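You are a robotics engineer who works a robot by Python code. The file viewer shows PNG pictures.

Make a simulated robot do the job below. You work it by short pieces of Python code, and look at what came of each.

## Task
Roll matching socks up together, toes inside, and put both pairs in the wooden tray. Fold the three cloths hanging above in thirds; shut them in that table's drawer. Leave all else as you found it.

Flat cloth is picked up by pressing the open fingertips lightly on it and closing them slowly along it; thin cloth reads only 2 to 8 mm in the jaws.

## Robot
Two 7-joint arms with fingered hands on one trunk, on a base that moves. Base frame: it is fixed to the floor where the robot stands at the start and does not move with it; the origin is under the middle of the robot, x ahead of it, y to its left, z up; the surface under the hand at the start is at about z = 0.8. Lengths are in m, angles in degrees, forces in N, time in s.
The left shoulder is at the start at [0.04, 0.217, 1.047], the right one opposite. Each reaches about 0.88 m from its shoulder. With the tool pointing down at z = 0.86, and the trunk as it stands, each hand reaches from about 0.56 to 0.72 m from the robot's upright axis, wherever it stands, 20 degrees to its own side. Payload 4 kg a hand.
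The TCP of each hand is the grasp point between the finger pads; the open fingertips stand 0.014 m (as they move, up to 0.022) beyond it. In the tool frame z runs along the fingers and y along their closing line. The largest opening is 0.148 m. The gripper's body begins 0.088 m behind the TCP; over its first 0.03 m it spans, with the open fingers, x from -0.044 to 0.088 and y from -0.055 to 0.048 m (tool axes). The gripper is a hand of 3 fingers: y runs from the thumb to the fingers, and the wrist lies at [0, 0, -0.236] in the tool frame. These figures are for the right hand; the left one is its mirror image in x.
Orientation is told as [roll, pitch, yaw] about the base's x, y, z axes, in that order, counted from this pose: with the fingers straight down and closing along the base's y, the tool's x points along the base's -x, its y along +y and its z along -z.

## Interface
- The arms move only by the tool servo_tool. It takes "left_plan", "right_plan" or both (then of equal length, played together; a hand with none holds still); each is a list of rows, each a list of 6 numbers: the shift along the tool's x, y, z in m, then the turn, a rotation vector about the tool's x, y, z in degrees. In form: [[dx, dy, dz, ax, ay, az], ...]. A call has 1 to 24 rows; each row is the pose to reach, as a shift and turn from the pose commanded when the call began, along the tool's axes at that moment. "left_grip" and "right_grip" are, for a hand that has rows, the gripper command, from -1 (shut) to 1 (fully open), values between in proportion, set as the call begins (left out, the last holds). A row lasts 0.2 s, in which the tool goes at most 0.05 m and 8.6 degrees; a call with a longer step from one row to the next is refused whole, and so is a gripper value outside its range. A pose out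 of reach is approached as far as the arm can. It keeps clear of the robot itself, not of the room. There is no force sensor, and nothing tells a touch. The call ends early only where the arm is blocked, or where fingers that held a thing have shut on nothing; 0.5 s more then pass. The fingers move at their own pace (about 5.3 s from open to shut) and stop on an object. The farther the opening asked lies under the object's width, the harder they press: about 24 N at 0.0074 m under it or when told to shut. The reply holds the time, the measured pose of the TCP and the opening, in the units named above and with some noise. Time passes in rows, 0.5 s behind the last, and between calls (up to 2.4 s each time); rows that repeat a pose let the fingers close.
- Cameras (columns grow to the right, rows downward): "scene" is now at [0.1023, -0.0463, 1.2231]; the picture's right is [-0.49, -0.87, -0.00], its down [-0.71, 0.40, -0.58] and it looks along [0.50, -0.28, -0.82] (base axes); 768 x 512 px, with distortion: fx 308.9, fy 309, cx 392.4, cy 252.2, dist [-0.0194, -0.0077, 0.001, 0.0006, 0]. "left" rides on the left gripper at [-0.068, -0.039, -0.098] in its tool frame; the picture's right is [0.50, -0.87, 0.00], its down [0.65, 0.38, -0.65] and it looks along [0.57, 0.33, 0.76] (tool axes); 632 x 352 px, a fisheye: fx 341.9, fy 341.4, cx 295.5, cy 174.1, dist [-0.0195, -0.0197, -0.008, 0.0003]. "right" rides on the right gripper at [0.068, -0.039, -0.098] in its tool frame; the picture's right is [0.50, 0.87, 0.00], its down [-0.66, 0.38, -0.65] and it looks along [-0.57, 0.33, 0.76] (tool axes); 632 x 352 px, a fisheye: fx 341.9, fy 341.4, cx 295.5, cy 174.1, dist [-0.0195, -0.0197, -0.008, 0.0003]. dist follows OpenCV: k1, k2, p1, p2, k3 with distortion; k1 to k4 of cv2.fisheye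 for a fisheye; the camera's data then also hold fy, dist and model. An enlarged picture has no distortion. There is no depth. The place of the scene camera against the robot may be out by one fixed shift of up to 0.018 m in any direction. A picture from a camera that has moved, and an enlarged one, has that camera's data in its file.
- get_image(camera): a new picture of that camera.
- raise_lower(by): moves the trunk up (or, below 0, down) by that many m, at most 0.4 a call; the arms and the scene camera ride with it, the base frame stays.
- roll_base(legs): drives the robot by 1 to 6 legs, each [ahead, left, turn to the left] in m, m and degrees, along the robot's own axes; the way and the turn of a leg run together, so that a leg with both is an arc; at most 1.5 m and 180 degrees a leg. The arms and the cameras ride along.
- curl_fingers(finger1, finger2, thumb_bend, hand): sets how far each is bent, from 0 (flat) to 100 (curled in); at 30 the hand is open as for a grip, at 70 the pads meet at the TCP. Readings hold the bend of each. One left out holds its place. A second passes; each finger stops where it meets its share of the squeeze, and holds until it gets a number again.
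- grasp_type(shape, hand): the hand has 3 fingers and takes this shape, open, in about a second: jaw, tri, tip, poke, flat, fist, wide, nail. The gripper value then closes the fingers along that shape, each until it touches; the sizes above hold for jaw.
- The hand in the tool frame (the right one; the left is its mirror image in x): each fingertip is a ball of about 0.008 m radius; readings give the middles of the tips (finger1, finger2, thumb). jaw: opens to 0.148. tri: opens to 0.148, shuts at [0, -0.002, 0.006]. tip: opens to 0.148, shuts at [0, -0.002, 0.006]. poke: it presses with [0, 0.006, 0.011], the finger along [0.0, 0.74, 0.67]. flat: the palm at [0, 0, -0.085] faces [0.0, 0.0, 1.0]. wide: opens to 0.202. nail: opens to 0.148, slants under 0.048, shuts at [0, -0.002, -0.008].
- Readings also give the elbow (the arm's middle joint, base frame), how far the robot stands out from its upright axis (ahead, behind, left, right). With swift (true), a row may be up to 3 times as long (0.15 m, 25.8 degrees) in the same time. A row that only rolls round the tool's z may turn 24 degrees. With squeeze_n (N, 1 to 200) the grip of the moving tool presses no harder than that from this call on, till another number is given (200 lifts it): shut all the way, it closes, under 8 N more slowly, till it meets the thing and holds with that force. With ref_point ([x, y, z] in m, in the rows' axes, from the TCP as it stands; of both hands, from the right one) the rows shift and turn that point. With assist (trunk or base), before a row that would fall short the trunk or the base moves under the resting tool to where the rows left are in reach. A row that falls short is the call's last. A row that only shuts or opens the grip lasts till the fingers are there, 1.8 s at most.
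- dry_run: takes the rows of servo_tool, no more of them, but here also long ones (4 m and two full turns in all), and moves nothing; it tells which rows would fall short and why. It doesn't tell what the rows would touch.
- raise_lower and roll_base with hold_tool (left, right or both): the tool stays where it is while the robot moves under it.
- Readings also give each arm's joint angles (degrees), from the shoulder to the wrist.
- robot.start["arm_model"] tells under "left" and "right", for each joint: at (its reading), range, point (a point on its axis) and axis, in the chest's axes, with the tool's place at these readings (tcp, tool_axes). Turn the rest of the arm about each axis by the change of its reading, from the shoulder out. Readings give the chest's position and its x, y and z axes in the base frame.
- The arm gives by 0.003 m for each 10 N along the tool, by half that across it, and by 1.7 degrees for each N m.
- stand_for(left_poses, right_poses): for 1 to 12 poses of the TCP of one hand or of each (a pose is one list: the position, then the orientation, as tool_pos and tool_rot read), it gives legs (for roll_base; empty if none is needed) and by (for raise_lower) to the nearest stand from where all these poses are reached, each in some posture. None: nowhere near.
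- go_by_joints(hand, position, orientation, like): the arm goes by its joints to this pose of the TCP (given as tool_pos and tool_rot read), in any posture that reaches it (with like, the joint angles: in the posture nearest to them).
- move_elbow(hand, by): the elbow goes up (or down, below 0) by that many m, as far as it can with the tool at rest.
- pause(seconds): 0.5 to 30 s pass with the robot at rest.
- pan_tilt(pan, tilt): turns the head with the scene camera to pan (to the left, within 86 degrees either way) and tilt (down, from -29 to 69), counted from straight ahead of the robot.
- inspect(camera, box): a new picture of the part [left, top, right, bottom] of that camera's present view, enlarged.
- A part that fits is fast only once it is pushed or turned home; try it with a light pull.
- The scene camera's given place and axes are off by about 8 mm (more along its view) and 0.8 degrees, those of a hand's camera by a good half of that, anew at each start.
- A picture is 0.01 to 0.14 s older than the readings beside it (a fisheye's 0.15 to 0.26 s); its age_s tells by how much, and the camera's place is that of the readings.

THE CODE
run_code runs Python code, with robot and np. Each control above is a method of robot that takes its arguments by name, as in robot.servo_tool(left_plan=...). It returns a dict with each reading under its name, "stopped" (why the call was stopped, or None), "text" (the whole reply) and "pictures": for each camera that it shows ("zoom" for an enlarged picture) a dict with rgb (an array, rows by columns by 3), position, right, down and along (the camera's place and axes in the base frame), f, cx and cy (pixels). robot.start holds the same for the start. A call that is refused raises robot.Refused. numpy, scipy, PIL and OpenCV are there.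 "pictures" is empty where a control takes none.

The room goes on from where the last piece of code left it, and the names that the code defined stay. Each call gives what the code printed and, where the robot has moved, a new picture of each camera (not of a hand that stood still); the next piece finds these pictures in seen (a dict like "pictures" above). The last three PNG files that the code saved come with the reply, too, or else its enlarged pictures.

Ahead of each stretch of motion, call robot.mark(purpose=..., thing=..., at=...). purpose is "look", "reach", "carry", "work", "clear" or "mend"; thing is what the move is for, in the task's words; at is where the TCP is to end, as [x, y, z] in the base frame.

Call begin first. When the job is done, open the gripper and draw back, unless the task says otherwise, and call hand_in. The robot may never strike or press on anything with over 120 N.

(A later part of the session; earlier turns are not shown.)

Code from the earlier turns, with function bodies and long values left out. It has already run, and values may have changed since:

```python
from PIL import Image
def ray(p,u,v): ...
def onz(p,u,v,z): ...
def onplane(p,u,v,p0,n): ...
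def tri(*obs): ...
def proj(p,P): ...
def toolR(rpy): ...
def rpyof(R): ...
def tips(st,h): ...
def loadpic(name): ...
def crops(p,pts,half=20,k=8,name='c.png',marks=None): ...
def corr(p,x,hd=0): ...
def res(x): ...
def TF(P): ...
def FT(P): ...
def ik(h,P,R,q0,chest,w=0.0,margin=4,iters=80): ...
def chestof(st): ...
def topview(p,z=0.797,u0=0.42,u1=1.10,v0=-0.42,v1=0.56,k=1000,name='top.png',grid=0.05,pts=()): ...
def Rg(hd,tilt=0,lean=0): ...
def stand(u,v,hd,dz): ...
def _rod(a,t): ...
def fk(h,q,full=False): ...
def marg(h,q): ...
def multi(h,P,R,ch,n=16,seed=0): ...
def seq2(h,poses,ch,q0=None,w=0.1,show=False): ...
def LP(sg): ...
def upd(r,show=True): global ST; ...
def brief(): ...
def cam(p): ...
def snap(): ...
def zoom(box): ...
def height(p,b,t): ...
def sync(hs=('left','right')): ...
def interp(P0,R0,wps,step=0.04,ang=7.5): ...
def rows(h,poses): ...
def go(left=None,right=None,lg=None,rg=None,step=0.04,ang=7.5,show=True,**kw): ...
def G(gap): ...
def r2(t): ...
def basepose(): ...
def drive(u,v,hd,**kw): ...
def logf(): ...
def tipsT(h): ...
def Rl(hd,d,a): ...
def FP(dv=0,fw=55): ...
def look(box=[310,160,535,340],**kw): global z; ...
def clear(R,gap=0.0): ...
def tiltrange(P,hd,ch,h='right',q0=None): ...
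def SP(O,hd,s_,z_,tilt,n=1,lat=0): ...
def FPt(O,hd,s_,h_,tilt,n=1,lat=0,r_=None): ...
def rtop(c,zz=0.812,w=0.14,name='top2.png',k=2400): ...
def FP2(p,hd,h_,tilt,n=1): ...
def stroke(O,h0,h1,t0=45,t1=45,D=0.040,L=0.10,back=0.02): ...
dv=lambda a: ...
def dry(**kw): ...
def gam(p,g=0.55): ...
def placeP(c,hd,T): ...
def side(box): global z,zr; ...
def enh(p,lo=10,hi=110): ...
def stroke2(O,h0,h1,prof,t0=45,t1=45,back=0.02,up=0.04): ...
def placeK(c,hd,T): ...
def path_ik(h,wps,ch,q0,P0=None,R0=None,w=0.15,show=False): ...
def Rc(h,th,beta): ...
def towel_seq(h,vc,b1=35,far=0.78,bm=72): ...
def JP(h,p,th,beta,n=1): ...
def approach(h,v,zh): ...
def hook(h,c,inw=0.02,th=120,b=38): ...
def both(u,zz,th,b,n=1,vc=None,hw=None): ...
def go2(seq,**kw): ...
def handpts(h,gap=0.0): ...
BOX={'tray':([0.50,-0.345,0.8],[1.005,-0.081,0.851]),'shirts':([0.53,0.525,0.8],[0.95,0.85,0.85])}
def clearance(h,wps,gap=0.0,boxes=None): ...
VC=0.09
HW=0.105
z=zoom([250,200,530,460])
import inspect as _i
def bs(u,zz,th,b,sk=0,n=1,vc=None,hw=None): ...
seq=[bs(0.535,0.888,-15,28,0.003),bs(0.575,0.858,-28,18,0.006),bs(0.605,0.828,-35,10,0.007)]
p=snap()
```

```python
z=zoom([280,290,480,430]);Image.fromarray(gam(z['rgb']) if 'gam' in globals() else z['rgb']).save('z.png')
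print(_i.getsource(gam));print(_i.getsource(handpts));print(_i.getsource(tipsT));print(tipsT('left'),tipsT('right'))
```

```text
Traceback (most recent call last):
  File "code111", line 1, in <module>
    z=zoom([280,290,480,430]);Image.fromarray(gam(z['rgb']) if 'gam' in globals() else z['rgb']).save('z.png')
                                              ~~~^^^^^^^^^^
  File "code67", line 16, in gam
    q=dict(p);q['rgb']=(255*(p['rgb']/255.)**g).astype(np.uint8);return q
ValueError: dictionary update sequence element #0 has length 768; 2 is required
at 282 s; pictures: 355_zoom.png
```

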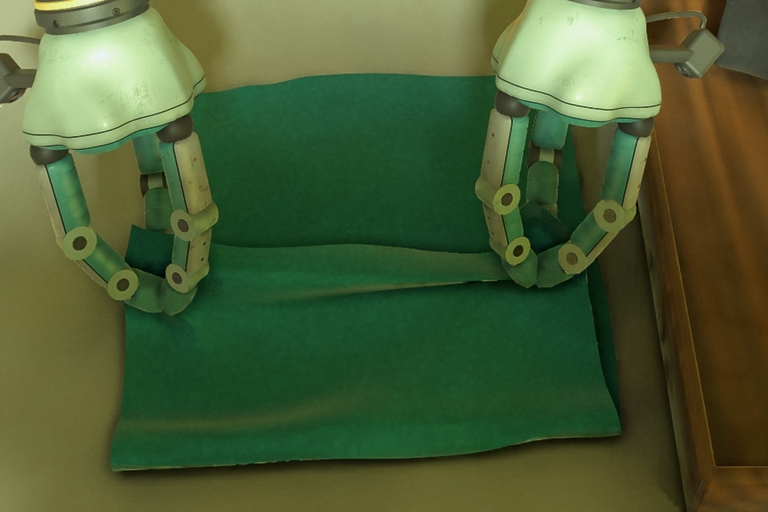

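```python
print(np.round(TF(onz(z,112,470,0.803)),3),np.round(TF(onz(z,620,435,0.803)),3))
cL=[0.727,0.188];cR=[0.745,-0.017]
def vert(h,c,zz,n=1,th=0,b=0): return ([c[0],c[1],zz],Rc(h,th,b),n)
seq=[bs(0.617,0.828,-35,10,0.007,n=5),bs(0.66,0.845,-28,8,0.007,n=2),(vert('left',cL,0.85,3),vert('right',cR,0.85,3))]
print(clearance('left',[a for a,b in seq],0.03),clearance('right',[b for a,b in seq],0.03))
robot.mark(purpose='reach',thing='green cloth far corners',at=list(FT([0.735,VC,0.85])))
go2(seq,lg=G(0.03),rg=G(0.03))
p=snap();topview(p,z=0.802,u0=0.42,u1=0.95,v0=-0.2,v1=0.4,k=1400,name='top.png')
z=zoom([280,290,480,430]);Image.fromarray(z['rgb']).save('z.png')
```

```text
[0.518 0.202 0.803] [ 0.533 -0.054  0.803]
{'table': 0.005, 'tray': 0.214, 'shirts': 0.22} {'table': 0.005, 'tray': 0.008, 'shirts': 0.486}
['every row is in reach']
t 285.5 stopped None base [0.158 0.048] -0.5 chest z 1.1967
  left [0.7272 0.1879 0.8503] [-0.1, 0.0, 53.1] gap 0.0306 [62.0, 62.0, 61.0] q [  95   22 -120   80 -101   74   34] el [0.55 0.37 1.21]
  right [ 0.7446 -0.017   0.8506] [-0.2, 0.1, 53.0] gap 0.0308 [62.0, 62.0, 62.0] q [  95    8 -124   68  -92   73   33] el [ 0.56 -0.2   1.21]
  err {'left': array([ 0.0002, -0.0001,  0.0003]), 'right': array([-0.0004, -0.    ,  0.0006])}
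at 286 s; pictures: scene, right, left, top.png, z.png
```

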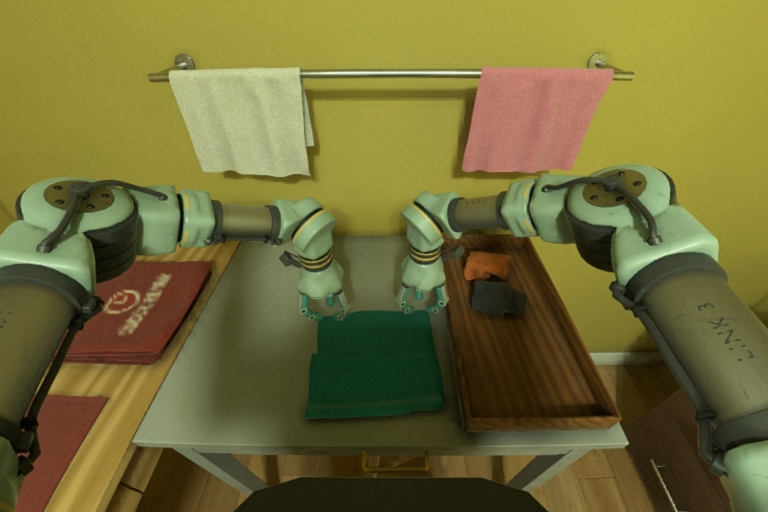

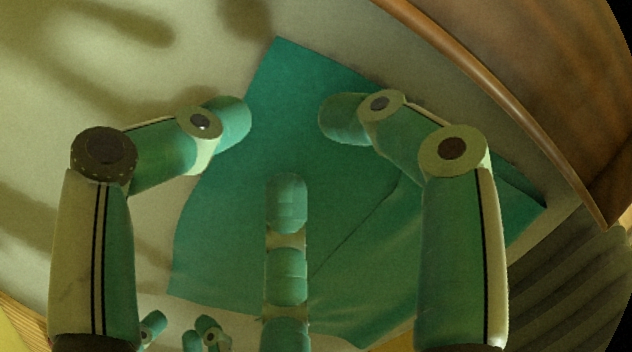

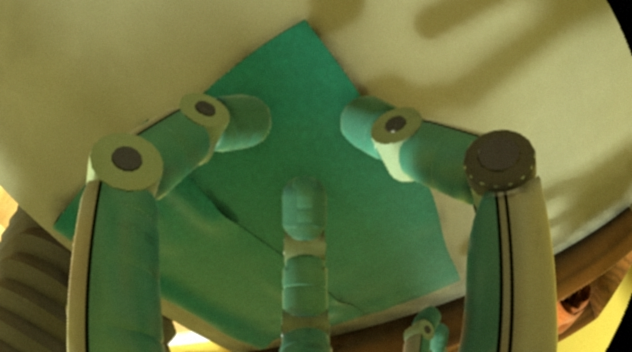

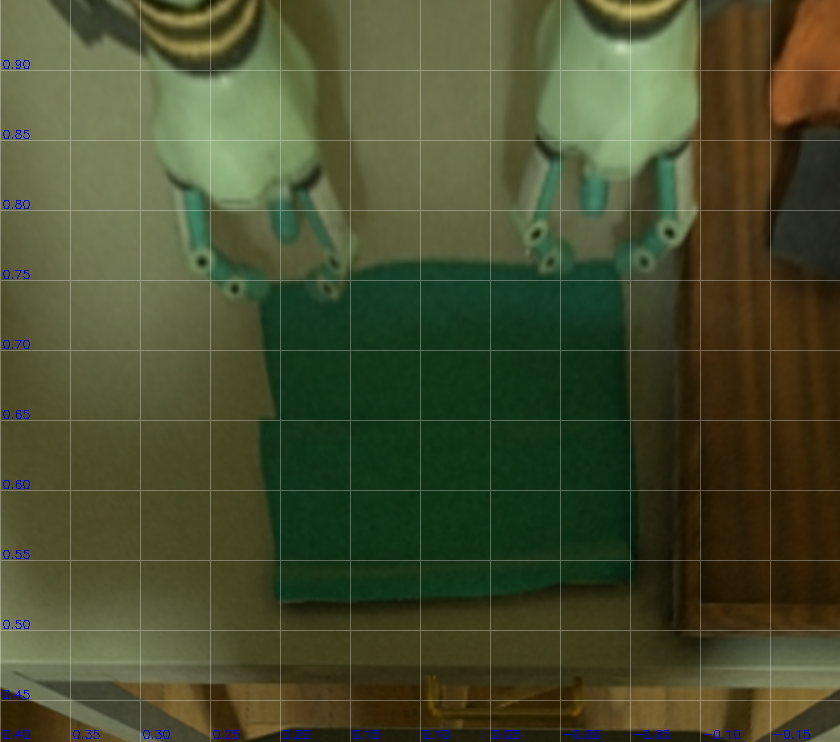

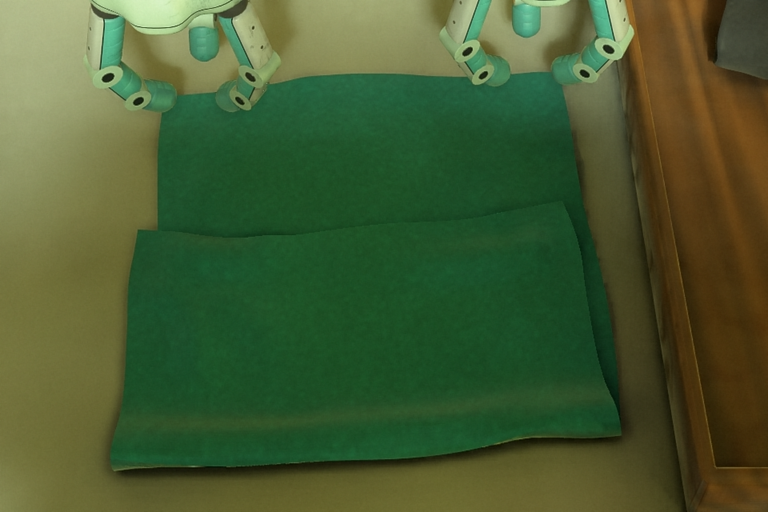

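```python
for nm,px,zz in(('hemL',(137,230),0.805),('hemR',(563,202),0.805),('foldL',(112,470),0.805),('foldR',(620,435),0.805),('farR',(560,72),0.802),('farmid',(370,73),0.802)):
    print(nm,np.round(TF(onz(z,*px,zz)),3))
pr=cam(seen['right']);pl=cam(seen['left'])
print('R cam: cornerR',np.round(TF(onz(pr,278,37,0.802)),3),'cornerL',np.round(TF(onz(pr,167,294,0.802)),3),'foldR',np.round(TF(onz(pr,547,207,0.803)),3))
print('L cam: cornerL',np.round(TF(onz(pl,303,20,0.802)),3),'cornerR',np.round(TF(onz(pl,458,280,0.802)),3),'foldL',np.round(TF(onz(pl,55,222,0.803)),3))
print(tipsT('left'),tipsT('right'))
```

```text
hemL [0.649 0.214 0.805]
hemR [ 0.665 -0.037  0.805]
foldL [0.518 0.201 0.805]
foldR [ 0.533 -0.053  0.805]
farR [ 0.764 -0.045  0.802]
farmid [0.764 0.081 0.802]
R cam: cornerR [ 0.772 -0.049  0.802] cornerL [0.758 0.197 0.802] foldR [ 0.541 -0.054  0.803]
L cam: cornerL [0.754 0.215 0.802] cornerR [ 0.772 -0.037  0.802] foldL [0.517 0.197 0.803]
[[0.7164 0.2073 0.8445]
 [0.7155 0.1675 0.8441]
 [0.7499 0.1867 0.8442]] [[ 0.7329 -0.037   0.8443]
 [ 0.7323  0.003   0.8446]
 [ 0.7686 -0.0171  0.8444]]
at 286 s; pictures: none, as the robot has not moved
```

```python
cL=[0.723,0.187];cR=[0.740,-0.019]
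seq=[(vert('left',cL,0.822,2),vert('right',cR,0.822,2)),(vert('left',cL,0.8145,2),vert('right',cR,0.8145,2))]
print(clearance('right',[b for a,b in seq],0.03))
robot.mark(purpose='reach',thing='green cloth far corners',at=list(FT([0.73,VC,0.8145])))
go2(seq)
go2([seq[-1]],lg=-1,rg=-1)
robot.mark(purpose='work',thing='green cloth',at=list(FT([0.70,VC,0.87])))
go2([(vert('left',[cL[0]-0.004,cL[1]],0.835,2),vert('right',[cR[0]-0.004,cR[1]],0.835,2)),(vert('left',[cL[0]-0.025,cL[1]],0.868,2,3,6),vert('right',[cR[0]-0.025,cR[1]],0.868,2,3,6))])
z=zoom([280,260,480,430]);Image.fromarray(z['rgb']).save('z.png')
```

```text
{'table': 0.0, 'tray': 0.004, 'shirts': 0.486}
['every row is in reach']
t 286.7 stopped None base [0.158 0.048] -0.5 chest z 1.1981
  left [0.7227 0.1868 0.8156] [0.0, 0.0, 53.2] gap 0.0306 [62.0, 62.0, 61.0] q [  91   21 -120   78 -102   71   36] el [0.55 0.37 1.19]
  right [ 0.7394 -0.0189  0.8155] [-0.2, 0.1, 53.0] gap 0.0308 [62.0, 62.0, 62.0] q [  92    8 -126   67  -92   68   34] el [ 0.56 -0.19  1.19]
  err {'left': array([-0.0003, -0.0002,  0.0011]), 'right': array([-0.0006,  0.0001,  0.001 ])}
['every row is in reach']
t 289.0 stopped None base [0.158 0.048] -0.5 chest z 1.1981
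  left [0.7228 0.1865 0.8163] [-0.1, 0.1, 53.1] gap 0.0 [70.0, 70.0, 70.0] q [  91   21 -120   78 -102   71   36] el [0.55 0.37 1.19]
  right [ 0.7394 -0.0189  0.8163] [-0.2, 0.1, 53.0] gap 0.0 [70.0, 70.0, 70.0] q [  92    8 -126   67  -92   69   34] el [ 0.56 -0.19  1.19]
  err {'left': array([-0.0002, -0.0005,  0.0018]), 'right': array([-0.0006,  0.0001,  0.0018])}
['every row is in reach']
t 290.5 stopped None base [0.158 0.048] -0.5 chest z 1.1977
  left [0.6977 0.1864 0.8682] [-2.9, 6.1, 52.6] gap 0.0 [70.0, 69.0, 70.0] q [  97   29 -119   93 -103   67   43] el [0.53 0.42 1.22]
  right [ 0.7144 -0.0191  0.869 ] [-3.0, -6.0, 53.6] gap 0.0 [70.0, 70.0, 70.0] q [  99   16 -123   84  -94   63   44] el [ 0.55 -0.25  1.24]
  err {'left': array([-0.0003, -0.0006,  0.0002]), 'right': array([-0.0006, -0.0001,  0.001 ])}
at 291 s; pictures: scene, right, left, z.png
```

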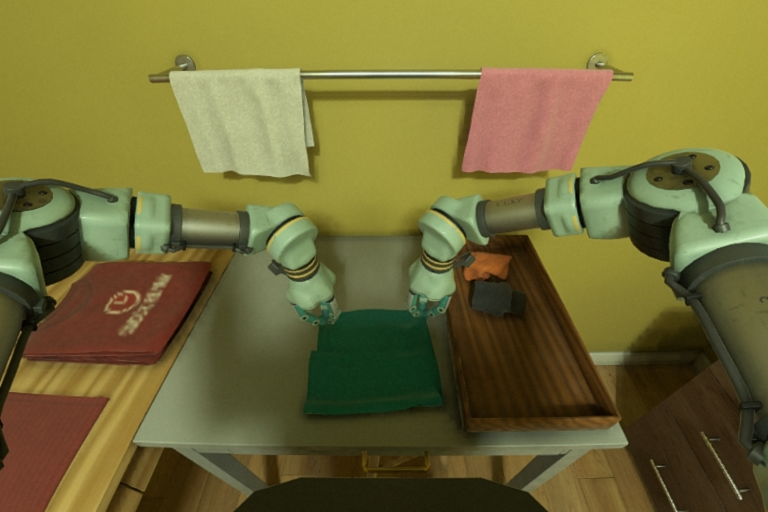

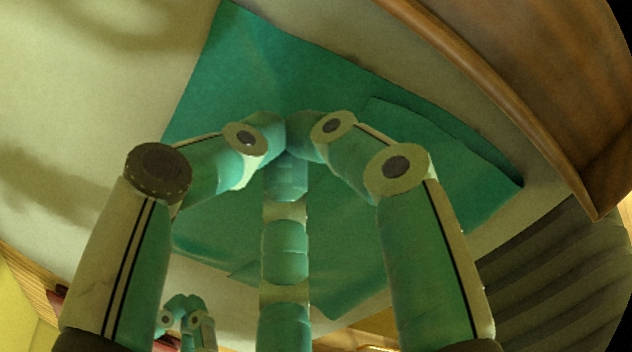

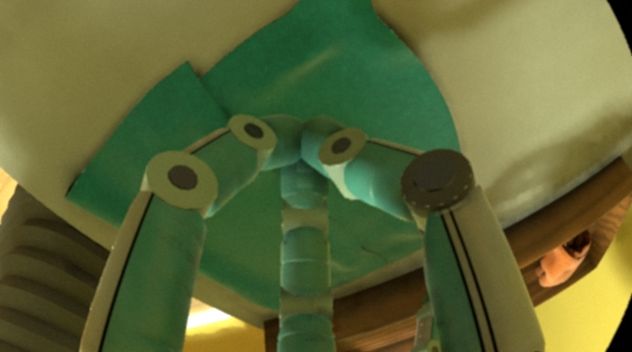

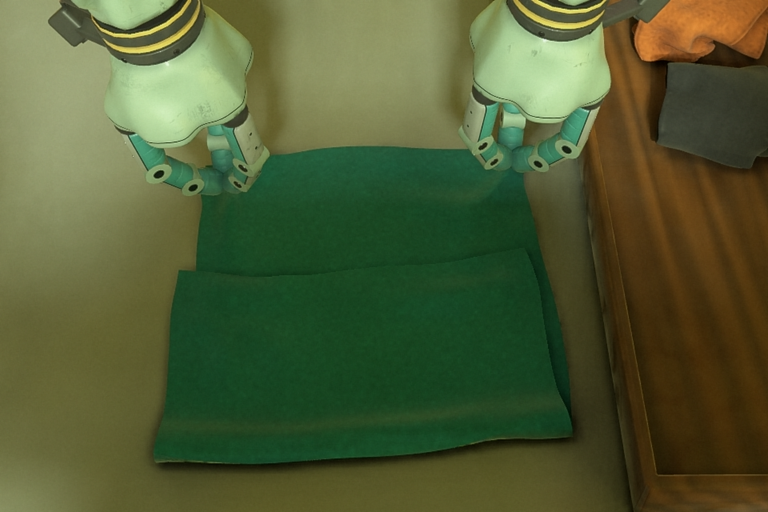

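```python
import linecache,re
ks=sorted([k for k in linecache.cache if re.fullmatch(r'code\d+',k)],key=lambda s:int(s[4:]))
print(len(ks))
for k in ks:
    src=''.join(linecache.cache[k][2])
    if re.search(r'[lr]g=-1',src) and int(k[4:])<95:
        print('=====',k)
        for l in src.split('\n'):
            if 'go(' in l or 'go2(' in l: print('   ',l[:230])
```

```text
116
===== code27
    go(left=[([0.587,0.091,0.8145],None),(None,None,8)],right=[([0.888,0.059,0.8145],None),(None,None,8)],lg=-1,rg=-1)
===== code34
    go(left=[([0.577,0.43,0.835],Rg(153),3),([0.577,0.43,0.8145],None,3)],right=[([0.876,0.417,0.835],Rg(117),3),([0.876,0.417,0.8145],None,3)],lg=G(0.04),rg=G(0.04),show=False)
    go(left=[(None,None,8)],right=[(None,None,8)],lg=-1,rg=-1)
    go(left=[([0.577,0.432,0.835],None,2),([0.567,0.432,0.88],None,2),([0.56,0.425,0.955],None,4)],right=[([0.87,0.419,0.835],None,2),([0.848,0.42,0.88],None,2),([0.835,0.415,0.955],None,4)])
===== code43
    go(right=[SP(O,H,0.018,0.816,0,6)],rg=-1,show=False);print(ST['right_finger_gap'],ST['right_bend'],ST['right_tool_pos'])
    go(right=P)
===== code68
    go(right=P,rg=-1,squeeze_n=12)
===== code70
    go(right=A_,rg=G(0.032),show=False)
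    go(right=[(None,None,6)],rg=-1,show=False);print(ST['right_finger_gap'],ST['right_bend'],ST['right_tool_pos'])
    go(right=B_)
at 291 s; pictures: none, as the robot has not moved
```

```python
z=zoom([300,295,450,395]);Image.fromarray(gam(z,0.6)['rgb']).save('z.png')
p=snap();topview(gam(p,0.6),z=0.802,u0=0.48,u1=0.85,v0=-0.12,v1=0.3,k=1800,name='top.png')
pr=cam(seen['right']);pl=cam(seen['left'])
print('R cam: cornerR',np.round(TF(onz(pr,223,0,0.802)),3))
print(np.round(TF(onz(pl,302,0,0.802)),3),np.round(TF(onz(pl,372,0,0.802)),3),np.round(TF(onz(pl,385,27,0.802)),3),np.round(TF(onz(pl,440,90,0.802)),3),np.round(TF(onz(pl,250,35,0.802)),3))
```

```text
R cam: cornerR [ 0.776 -0.042  0.802]
[0.731 0.212 0.802] [0.761 0.195 0.802] [0.761 0.179 0.802] [0.777 0.127 0.802] [0.702 0.21  0.802]
at 291 s; pictures: z.png, top.png
```

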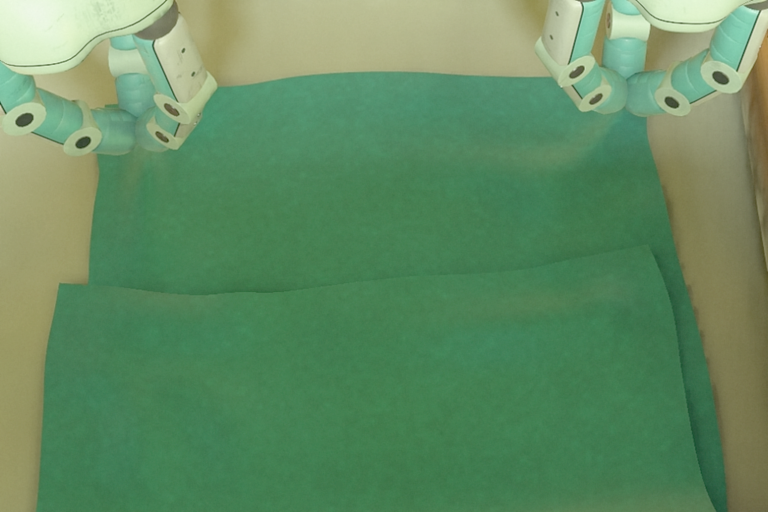

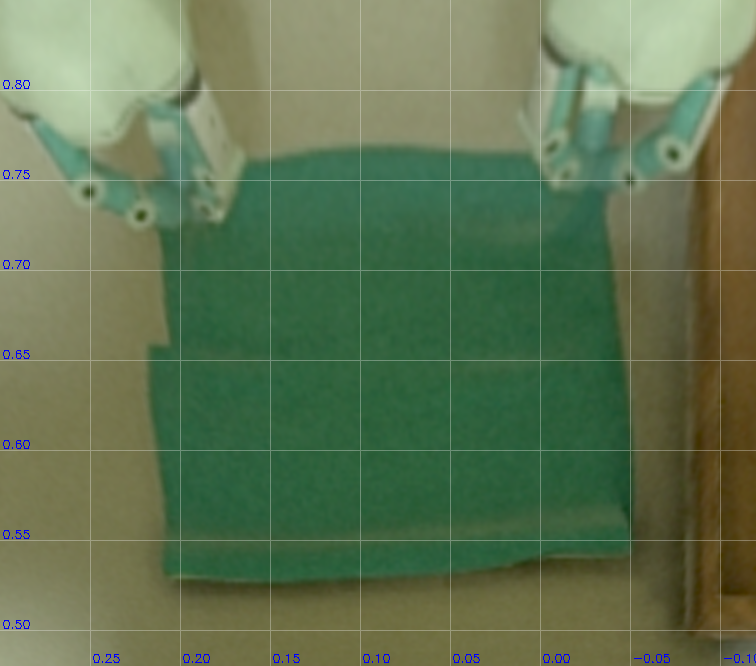

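```python
robot.mark(purpose='mend',thing='green cloth far corners',at=list(FT([0.70,VC,0.8135])))
for h in('left','right'):
    r=upd(robot.curl_fingers(finger1=69,finger2=69,thumb_bend=47,hand=h),False);print(r['time_s'],r[h+'_bend'],r[h+'_fingertips'])
cL=[0.694,0.191];cR=[0.706,-0.020]
seq=[(vert('left',cL,0.826,3),vert('right',cR,0.826,3)),(vert('left',cL,0.8135,3),vert('right',cR,0.8135,3))]
go2(seq)
print(tipsT('left'),tipsT('right'))
z=zoom([300,295,450,395]);Image.fromarray(gam(z,0.6)['rgb']).save('z.png')
```

```text
292.2 [69.0, 69.0, 47.0] [[-0.0075, 0.0056, 0.0051], [0.0095, 0.0053, 0.0065], [0.0005, -0.0498, 0.0063]]
294.0 [69.0, 69.0, 47.0] [[0.0087, 0.0054, 0.006], [-0.0092, 0.0043, 0.0064], [-0.0001, -0.0503, 0.006]]
['every row is in reach']
t 295.6 stopped None base [0.158 0.048] -0.5 chest z 1.1978
  left [0.694  0.1909 0.8153] [-0.1, 0.3, 53.0] gap 0.0412 [69.0, 69.0, 47.0] q [  92   24 -122   87 -105   69   43] el [0.55 0.39 1.2 ]
  right [ 0.7062 -0.0208  0.815 ] [-0.1, -0.2, 52.9] gap 0.0409 [69.0, 69.0, 47.0] q [  94   11 -126   78  -95   66   44] el [ 0.56 -0.21  1.2 ]
  err {'left': array([-0.    , -0.0001,  0.0018]), 'right': array([ 0.0002, -0.0008,  0.0015])}
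[[0.6884 0.1983 0.8102]
 [0.6887 0.1813 0.8088]
 [0.7438 0.1903 0.8091]] [[ 0.7008 -0.0294  0.809 ]
 [ 0.7023 -0.0125  0.8099]
 [ 0.7565 -0.0207  0.8091]]
at 296 s; pictures: scene, right, left, z.png
```

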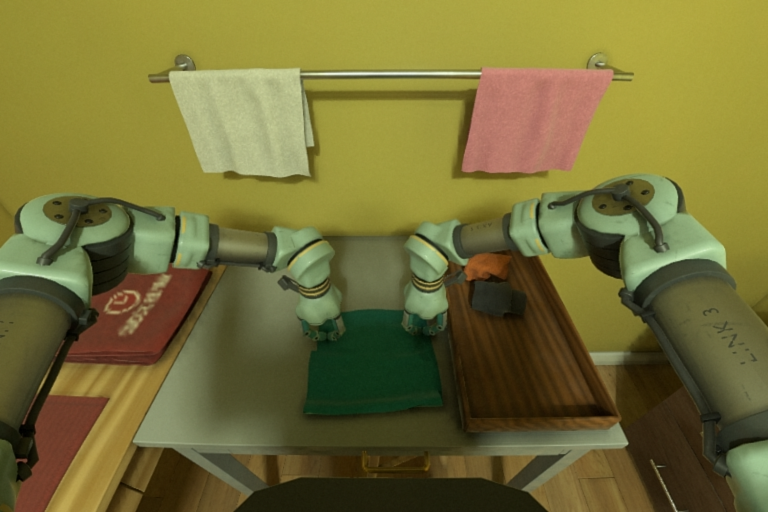

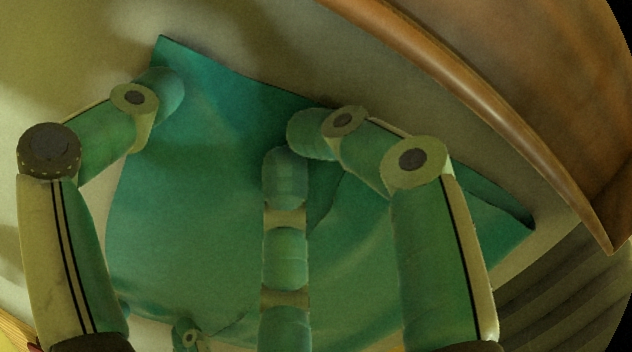

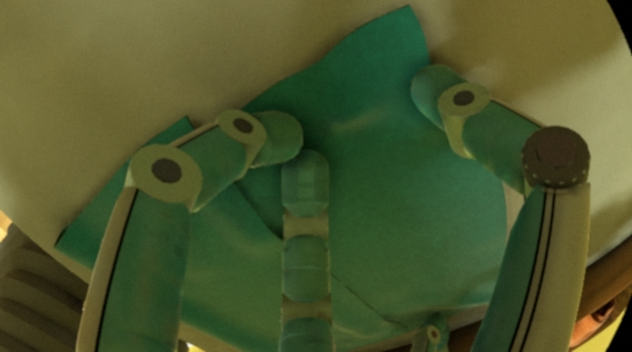

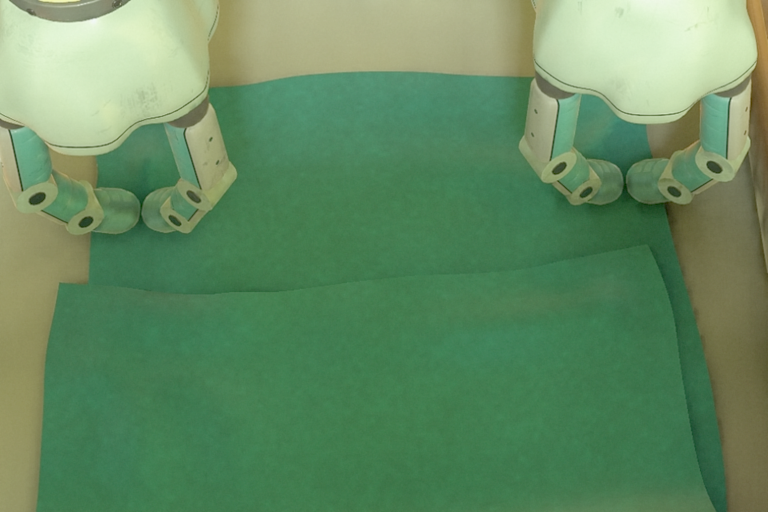

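```python
robot.mark(purpose='reach',thing='green cloth far corners',at=list(FT([0.70,VC,0.8135])))
for h in('left','right'):
    r=upd(robot.curl_fingers(finger1=70,finger2=70,thumb_bend=72,hand=h),False);print(r['time_s'],r[h+'_bend'],r[h+'_finger_gap'],r[h+'_tool_pos'],r[h+'_fingertips'])
z=zoom([300,295,450,395]);Image.fromarray(gam(z,0.6)['rgb']).save('z.png')
def hz(h,box=None,g=0.7,name=None):
    box=box or ([120,0,480,220] if h=='right' else [130,0,490,220])
    q=cam(robot.inspect(camera=h,box=box)['pictures']['zoom']);Image.fromarray(gam(q,g)['rgb']).save(name or 'z%s.png'%h[0]);return q
zl=hz('left');zr=hz('right')
```

```text
296.8 [70.0, 69.0, 69.0] 0.0017 [0.6694, -0.2658, 0.8157] [[-0.0074, 0.0052, 0.006], [0.007, 0.0046, 0.0071], [-0.0008, -0.01, 0.0058]]
298.1 [70.0, 70.0, 69.0] 0.0 [0.5521, -0.4416, 0.8153] [[0.0069, 0.0035, 0.0063], [-0.008, 0.0048, 0.006], [0.0001, -0.008, 0.0046]]
at 298 s; pictures: scene, right, left, z.png, zl.png, zr.png
```

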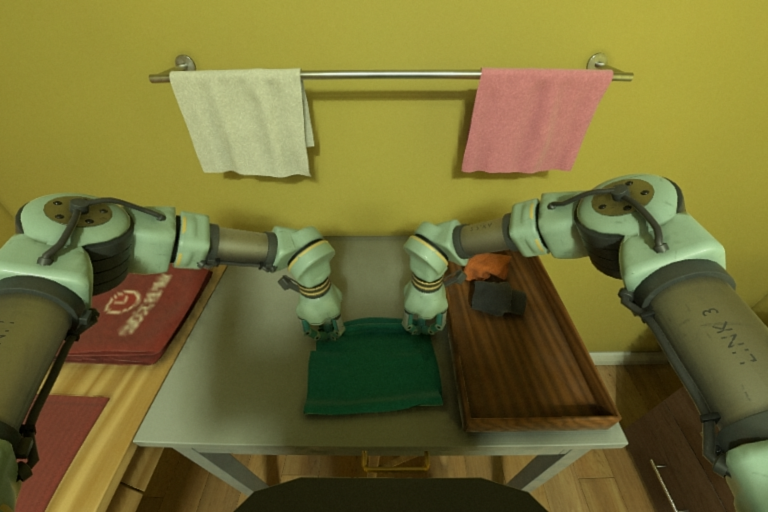

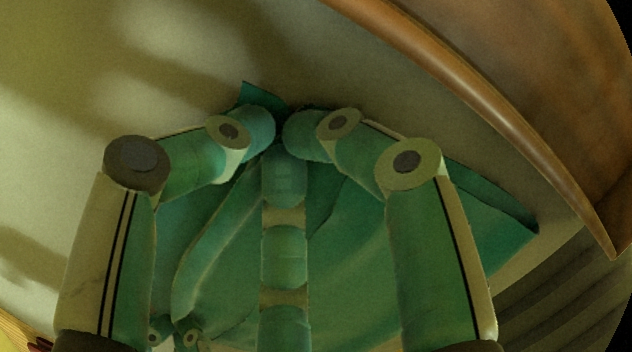

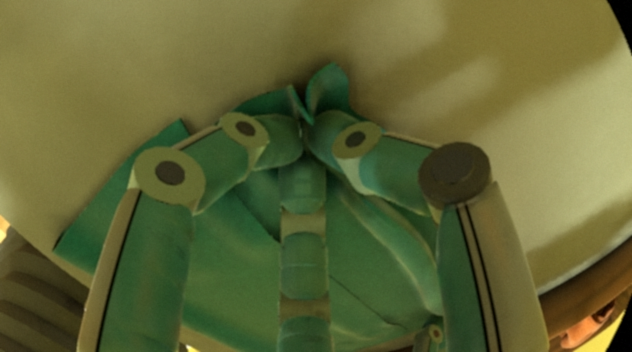

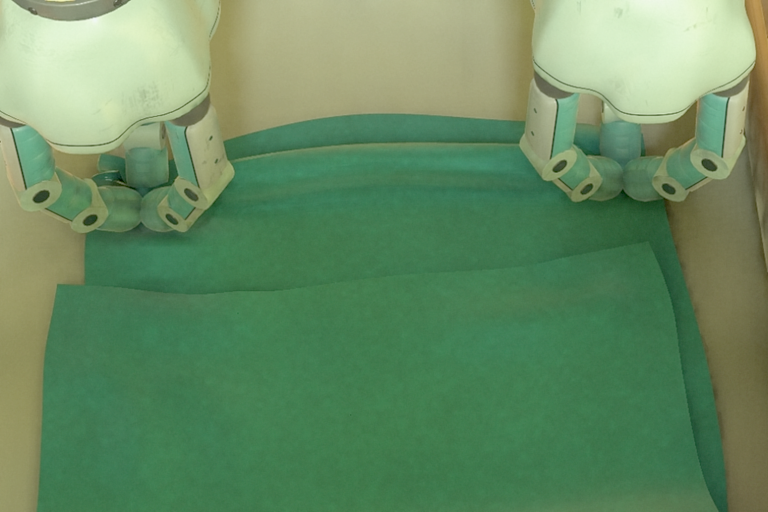

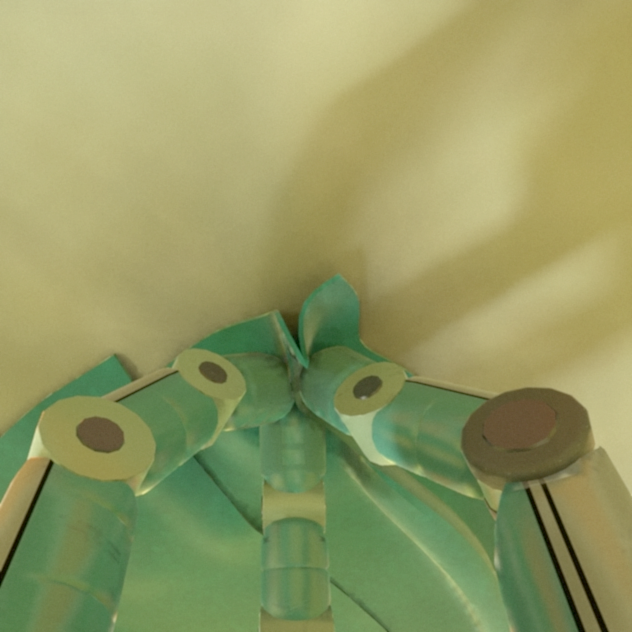

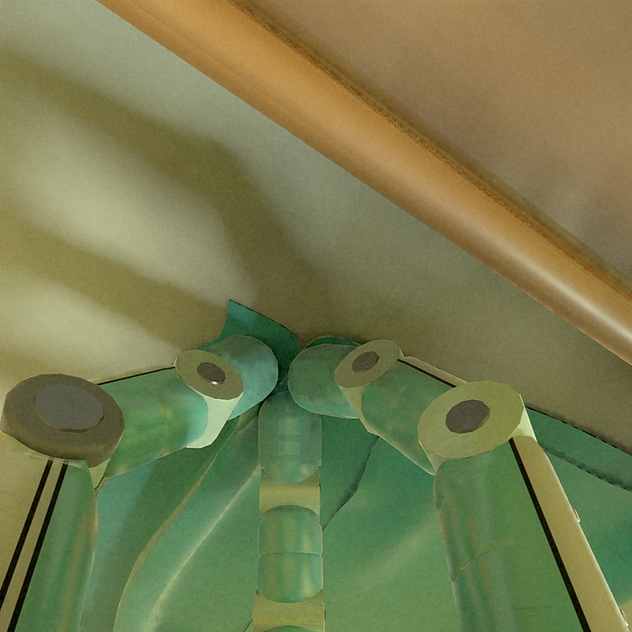

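```python
robot.mark(purpose='work',thing='green cloth',at=list(FT([0.675,VC,0.852])))
go2([(vert('left',[cL[0]-0.003,cL[1]],0.832,3),vert('right',[cR[0]-0.003,cR[1]],0.832,3)),(vert('left',[cL[0]-0.022,cL[1]],0.852,2,8,6),vert('right',[cR[0]-0.022,cR[1]],0.852,2,8,6))],lg=-1,rg=-1)
z=zoom([300,295,450,395]);Image.fromarray(gam(z,0.6)['rgb']).save('z.png')
```

```text
['every row is in reach']
t 300.5 stopped None base [0.158 0.048] -0.5 chest z 1.1978
  left [0.6716 0.1907 0.8526] [-8.1, 5.9, 52.1] gap 0.0 [70.0, 70.0, 69.0] q [  96   32 -121  104 -116   63   57] el [0.53 0.44 1.22]
  right [ 0.6828 -0.0203  0.853 ] [-7.8, -5.6, 53.8] gap 0.0 [69.0, 69.0, 70.0] q [ 100   18 -126   97 -107   57   63] el [ 0.55 -0.26  1.24]
  err {'left': array([-0.0004, -0.0003,  0.0006]), 'right': array([-0.0012, -0.0003,  0.001 ])}
at 301 s; pictures: scene, right, left, z.png
```

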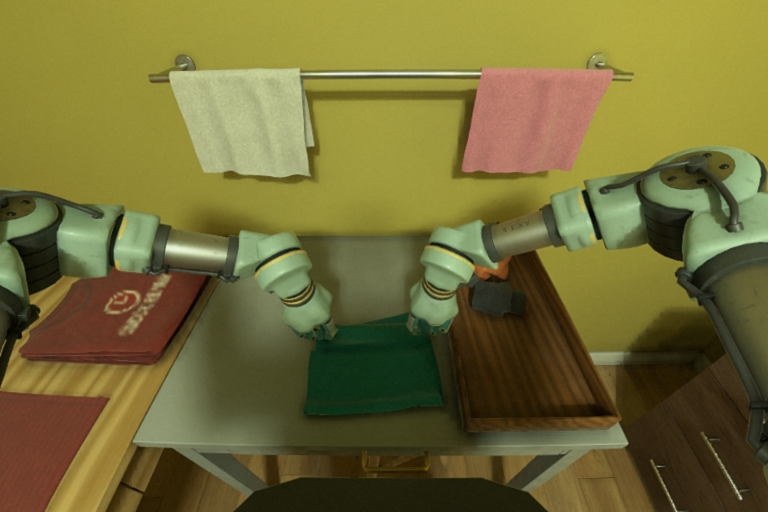

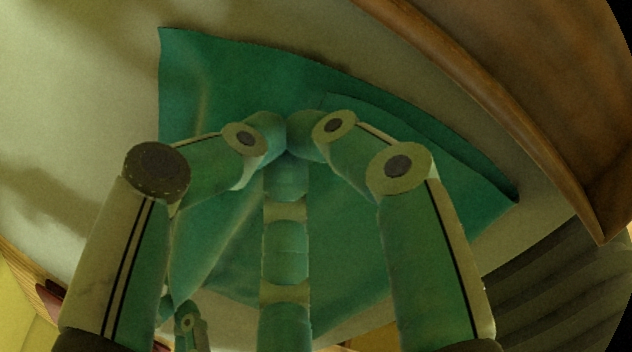

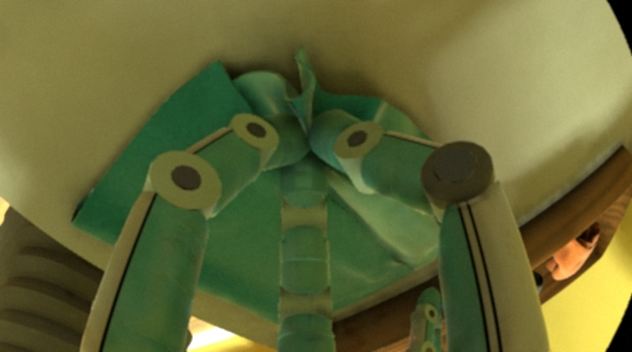

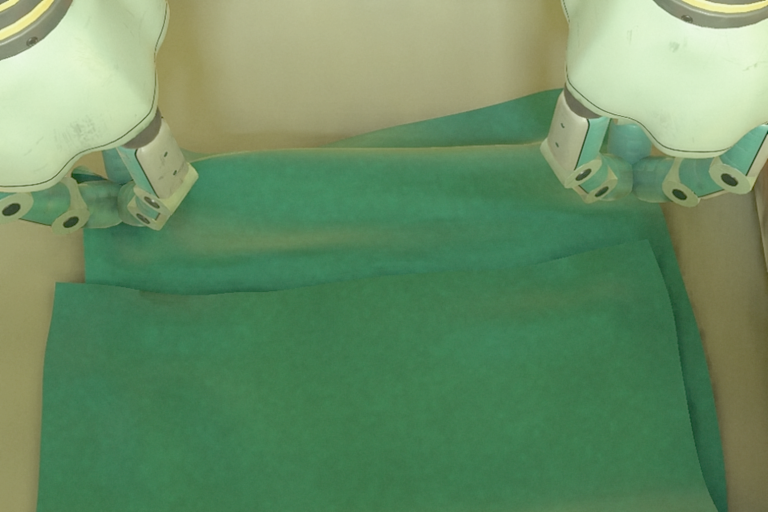

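```python
pr=cam(seen['right'])
for px in((159,27),(160,90),(162,140),(250,43),(340,75),(322,94),(205,95),(215,65)): print(px,np.round(TF(onz(pr,*px,0.803)),3))
zr=hz('right',[100,0,400,330]);zl=hz('left',[180,10,450,280])
p=snap();topview(gam(p,0.6),z=0.802,u0=0.48,u1=0.85,v0=-0.12,v1=0.3,k=1800,name='top.png')
```

```text
(159, 27) [ 0.772 -0.021  0.803]
(160, 90) [0.76  0.014 0.803]
(162, 140) [0.749 0.047 0.803]
(250, 43) [ 0.727 -0.036  0.803]
(340, 75) [ 0.684 -0.045  0.803]
(322, 94) [ 0.686 -0.032  0.803]
(205, 95) [0.735 0.002 0.803]
(215, 65) [ 0.737 -0.016  0.803]
at 303 s; pictures: zr.png, zl.png, top.png
```

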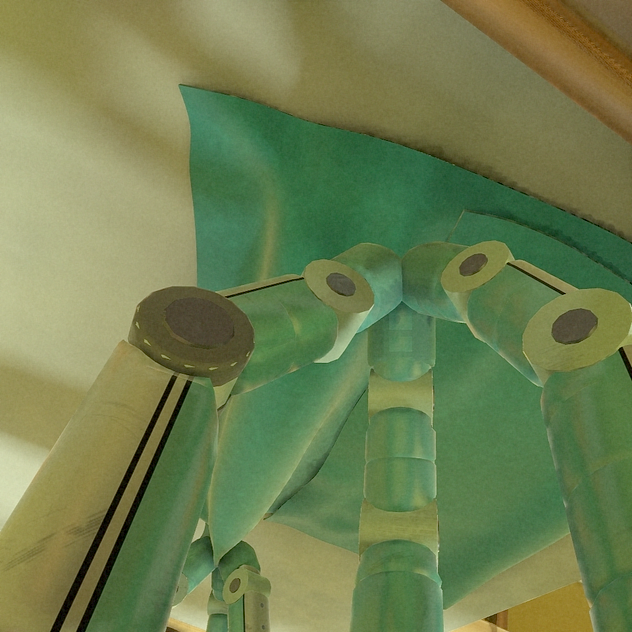

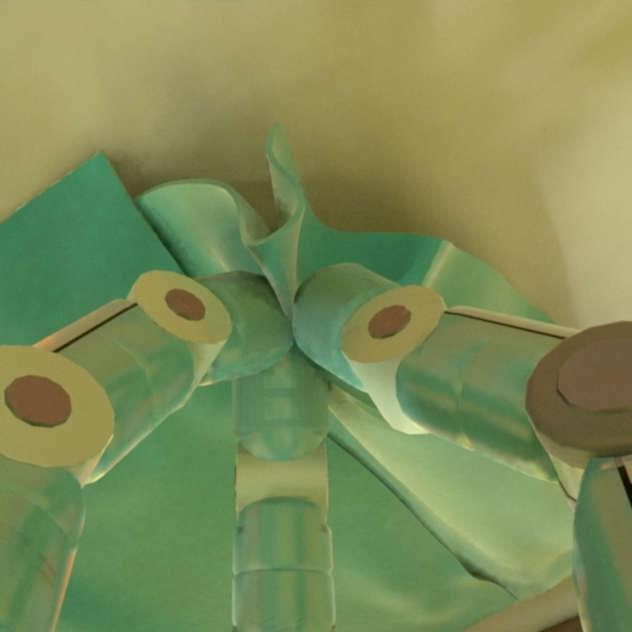

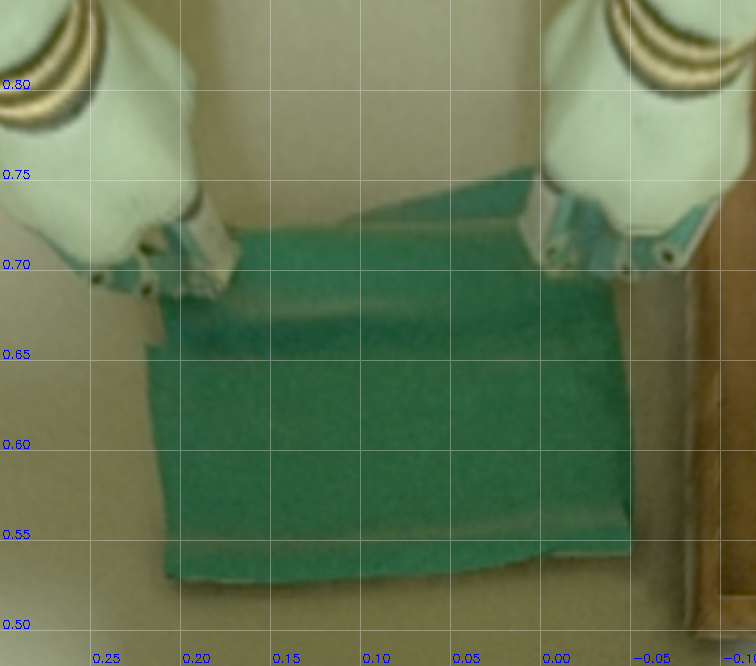

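```python
def diag(th_pt,hd,yb,zz,n=1):
    d=np.array([np.cos(np.radians(hd)),np.sin(np.radians(hd))]);c=np.array(th_pt)+yb*d
    return ([c[0],c[1],zz],Rg(hd),n)
W=[diag((0.756,-0.016),142,0.058,0.845,4),diag((0.756,-0.016),142,0.058,0.824,2),diag((0.756,-0.016),142,0.058,0.8135,2)]
print(W[-1][0],clearance('right',W,0.0),clearance('right',W,0.07));assert 'every row' in dry(right=W)
robot.mark(purpose='mend',thing='green cloth far right corner',at=list(FT(W[-1][0])))
upd(robot.curl_fingers(finger1=69,finger2=69,thumb_bend=43,hand='right'),False)
go(right=W)
print(tipsT('right'))
zr=hz('right',[60,0,400,260])
```

```text
[np.float64(0.7102953762908102), np.float64(0.019708365568888192), 0.8135] {'table': -0.001, 'tray': 0.029, 'shirts': 0.451} {'table': -0.001, 'tray': 0.008, 'shirts': 0.427}
['every row is in reach']
t 308.4 stopped None base [0.158 0.048] -0.5 chest z 1.1978
  left [0.6714 0.1909 0.8526] [-8.1, 5.9, 52.1] gap 0.0 [70.0, 70.0, 69.0] q [  96   32 -121  104 -116   63   58] el [0.53 0.44 1.22]
  right [0.7096 0.02   0.8151] [0.1, -0.1, 15.0] gap 0.0477 [69.0, 69.0, 44.0] q [  91    6 -123   72  -97   70   81] el [ 0.56 -0.18  1.19]
  err {'right': array([-0.0007,  0.0002,  0.0016])}
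[[ 0.7004  0.0149  0.8085]
 [ 0.7112  0.0306  0.8097]
 [ 0.7544 -0.0152  0.8094]]
at 308 s; pictures: scene, right, zr.png
```

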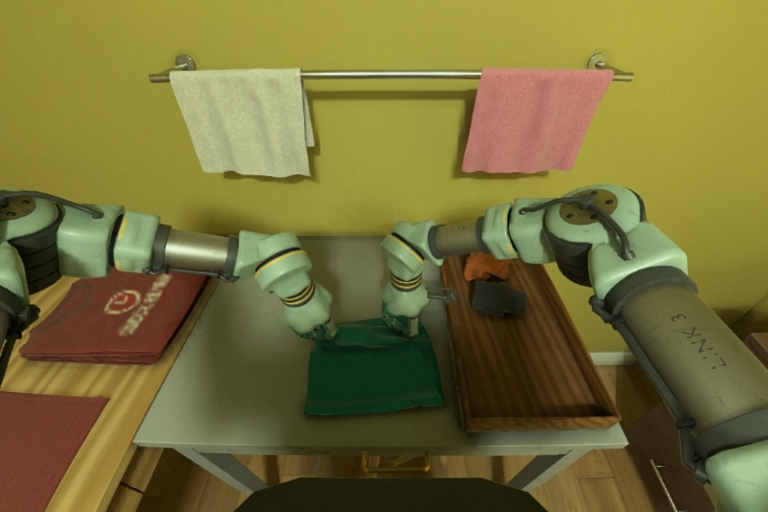

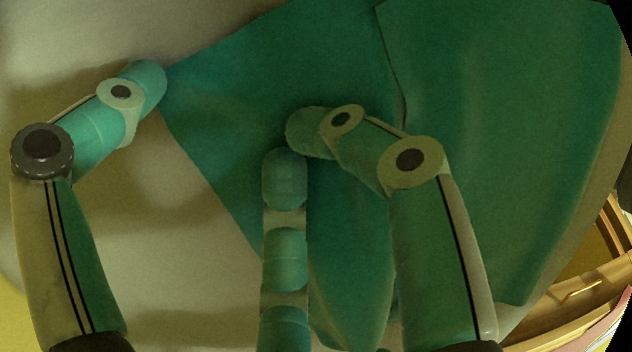

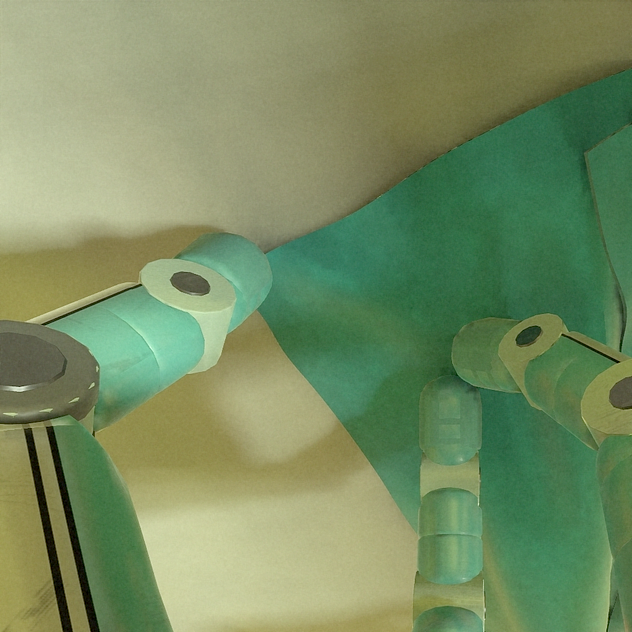

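```python
T=tipsT('right');B=T.copy();B[:,2]=0.802
print(proj(zr,FT(T)),proj(zr,FT(B)))
a=[TF(onz(zr,*px,0.802))[:2] for px in((270,251),(350,213),(260,313),(300,370))]
print(np.round(a,4))
def isect(p1,p2,p3,p4):
    t=np.linalg.solve(np.stack([p2-p1,p3-p4],1),p3-p1);return p1+t[0]*(p2-p1)
print(isect(*a))
```

```text
[[515.132  384.7341]
 [482.8149 434.0841]
 [281.002  312.9903]] [[513.3124 370.9139]
 [482.1333 416.8748]
 [289.7649 298.7634]]
[[ 0.7544 -0.0276]
 [ 0.7332 -0.0332]
 [ 0.7636 -0.0125]
 [ 0.7599  0.0061]]
[ 0.7659 -0.0245]
at 308 s; pictures: none, as the robot has not moved
```

```python
tp=(0.749,-0.008)
W=[diag((0.755,-0.015),142,0.058,0.821,1),diag(tp,142,0.058,0.821,1),diag(tp,142,0.058,0.8135,2)]
go(right=W,show=False)
zr=hz('right',[60,0,400,260],name='z0.png')
r=upd(robot.curl_fingers(finger1=70,finger2=70,thumb_bend=74,hand='right'),False);print(r['right_bend'],r['right_finger_gap'])
zr=hz('right',[160,20,420,260])
z=zoom([300,295,450,395]);Image.fromarray(gam(z,0.6)['rgb']).save('z.png')
```

```text
[69.0, 69.0, 69.0] 0.0015
at 311 s; pictures: scene, right, z0.png, zr.png, z.png
```

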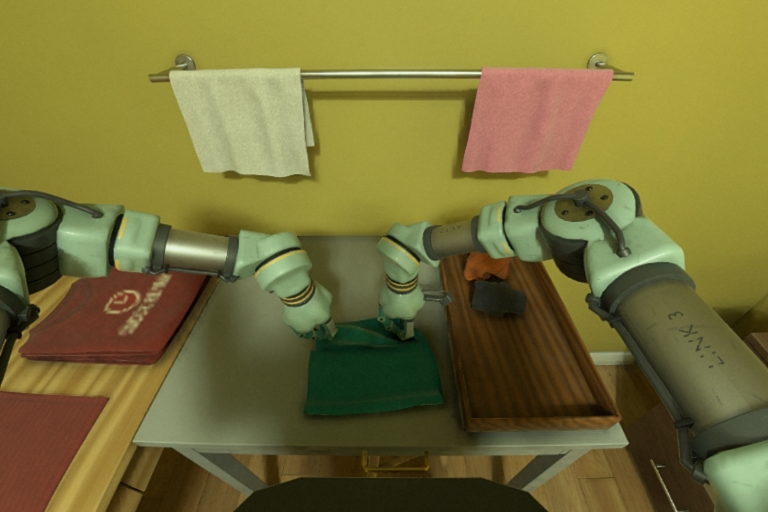

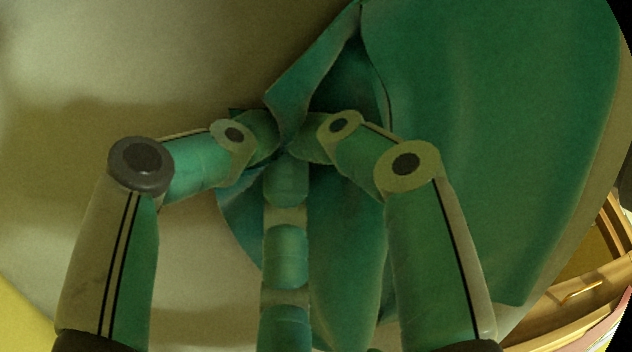

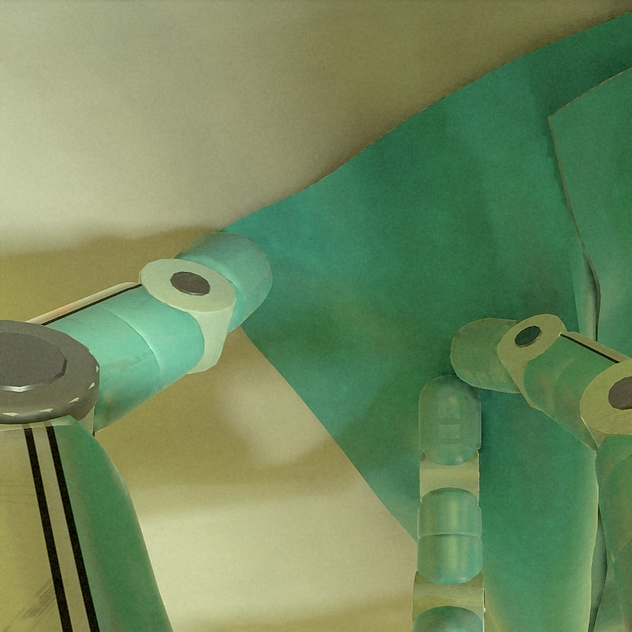

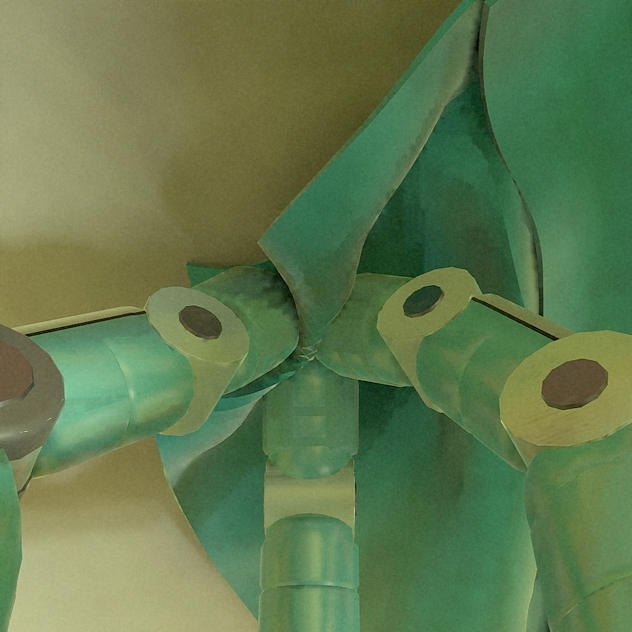

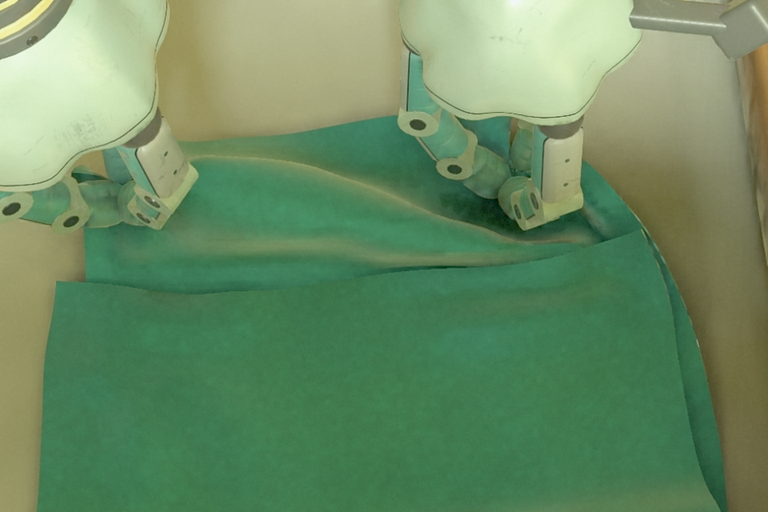

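```python
def V(h,u,v,zz,th,b,n=1): return ([u,v,zz],Rc(h,th,b),n)
for th,b in((10,10),(15,15),(15,25),(25,25),(30,30)):
    L=[V('left',0.670,0.191,0.854,8,6,3),V('left',0.655,0.191,0.864,8,8,3),V('left',0.625,0.191,0.852,(8+th)/2,(8+b)/2,2),V('left',0.603,0.191,0.829,th,b,2)]
    R=[([0.699,0.02,0.84],Rg(152),3),V('right',0.670,-0.008,0.864,5,5,3),V('right',0.64,-0.011,0.852,(8+th)/2,(8+b)/2,2),V('right',0.616,-0.011,0.829,th,b,2)]
    print(th,b,clearance('right',R),clearance('left',L));dry(left=L,right=R)
```

```text
10 10 {'table': 0.008, 'tray': 0.016, 'shirts': 0.446} {'table': 0.013, 'tray': 0.23, 'shirts': 0.234}
['every row is in reach']
15 15 {'table': 0.008, 'tray': 0.013, 'shirts': 0.446} {'table': 0.013, 'tray': 0.23, 'shirts': 0.225}
['every row is in reach']
15 25 {'table': 0.008, 'tray': 0.01, 'shirts': 0.446} {'table': 0.012, 'tray': 0.23, 'shirts': 0.209}
['every row is in reach']
25 25 {'table': 0.008, 'tray': 0.01, 'shirts': 0.446} {'table': 0.012, 'tray': 0.23, 'shirts': 0.209}
['every row is in reach']
30 30 {'table': 0.008, 'tray': 0.003, 'shirts': 0.446} {'table': 0.01, 'tray': 0.23, 'shirts': 0.202}
['every row is in reach']
at 311 s; pictures: scene
```

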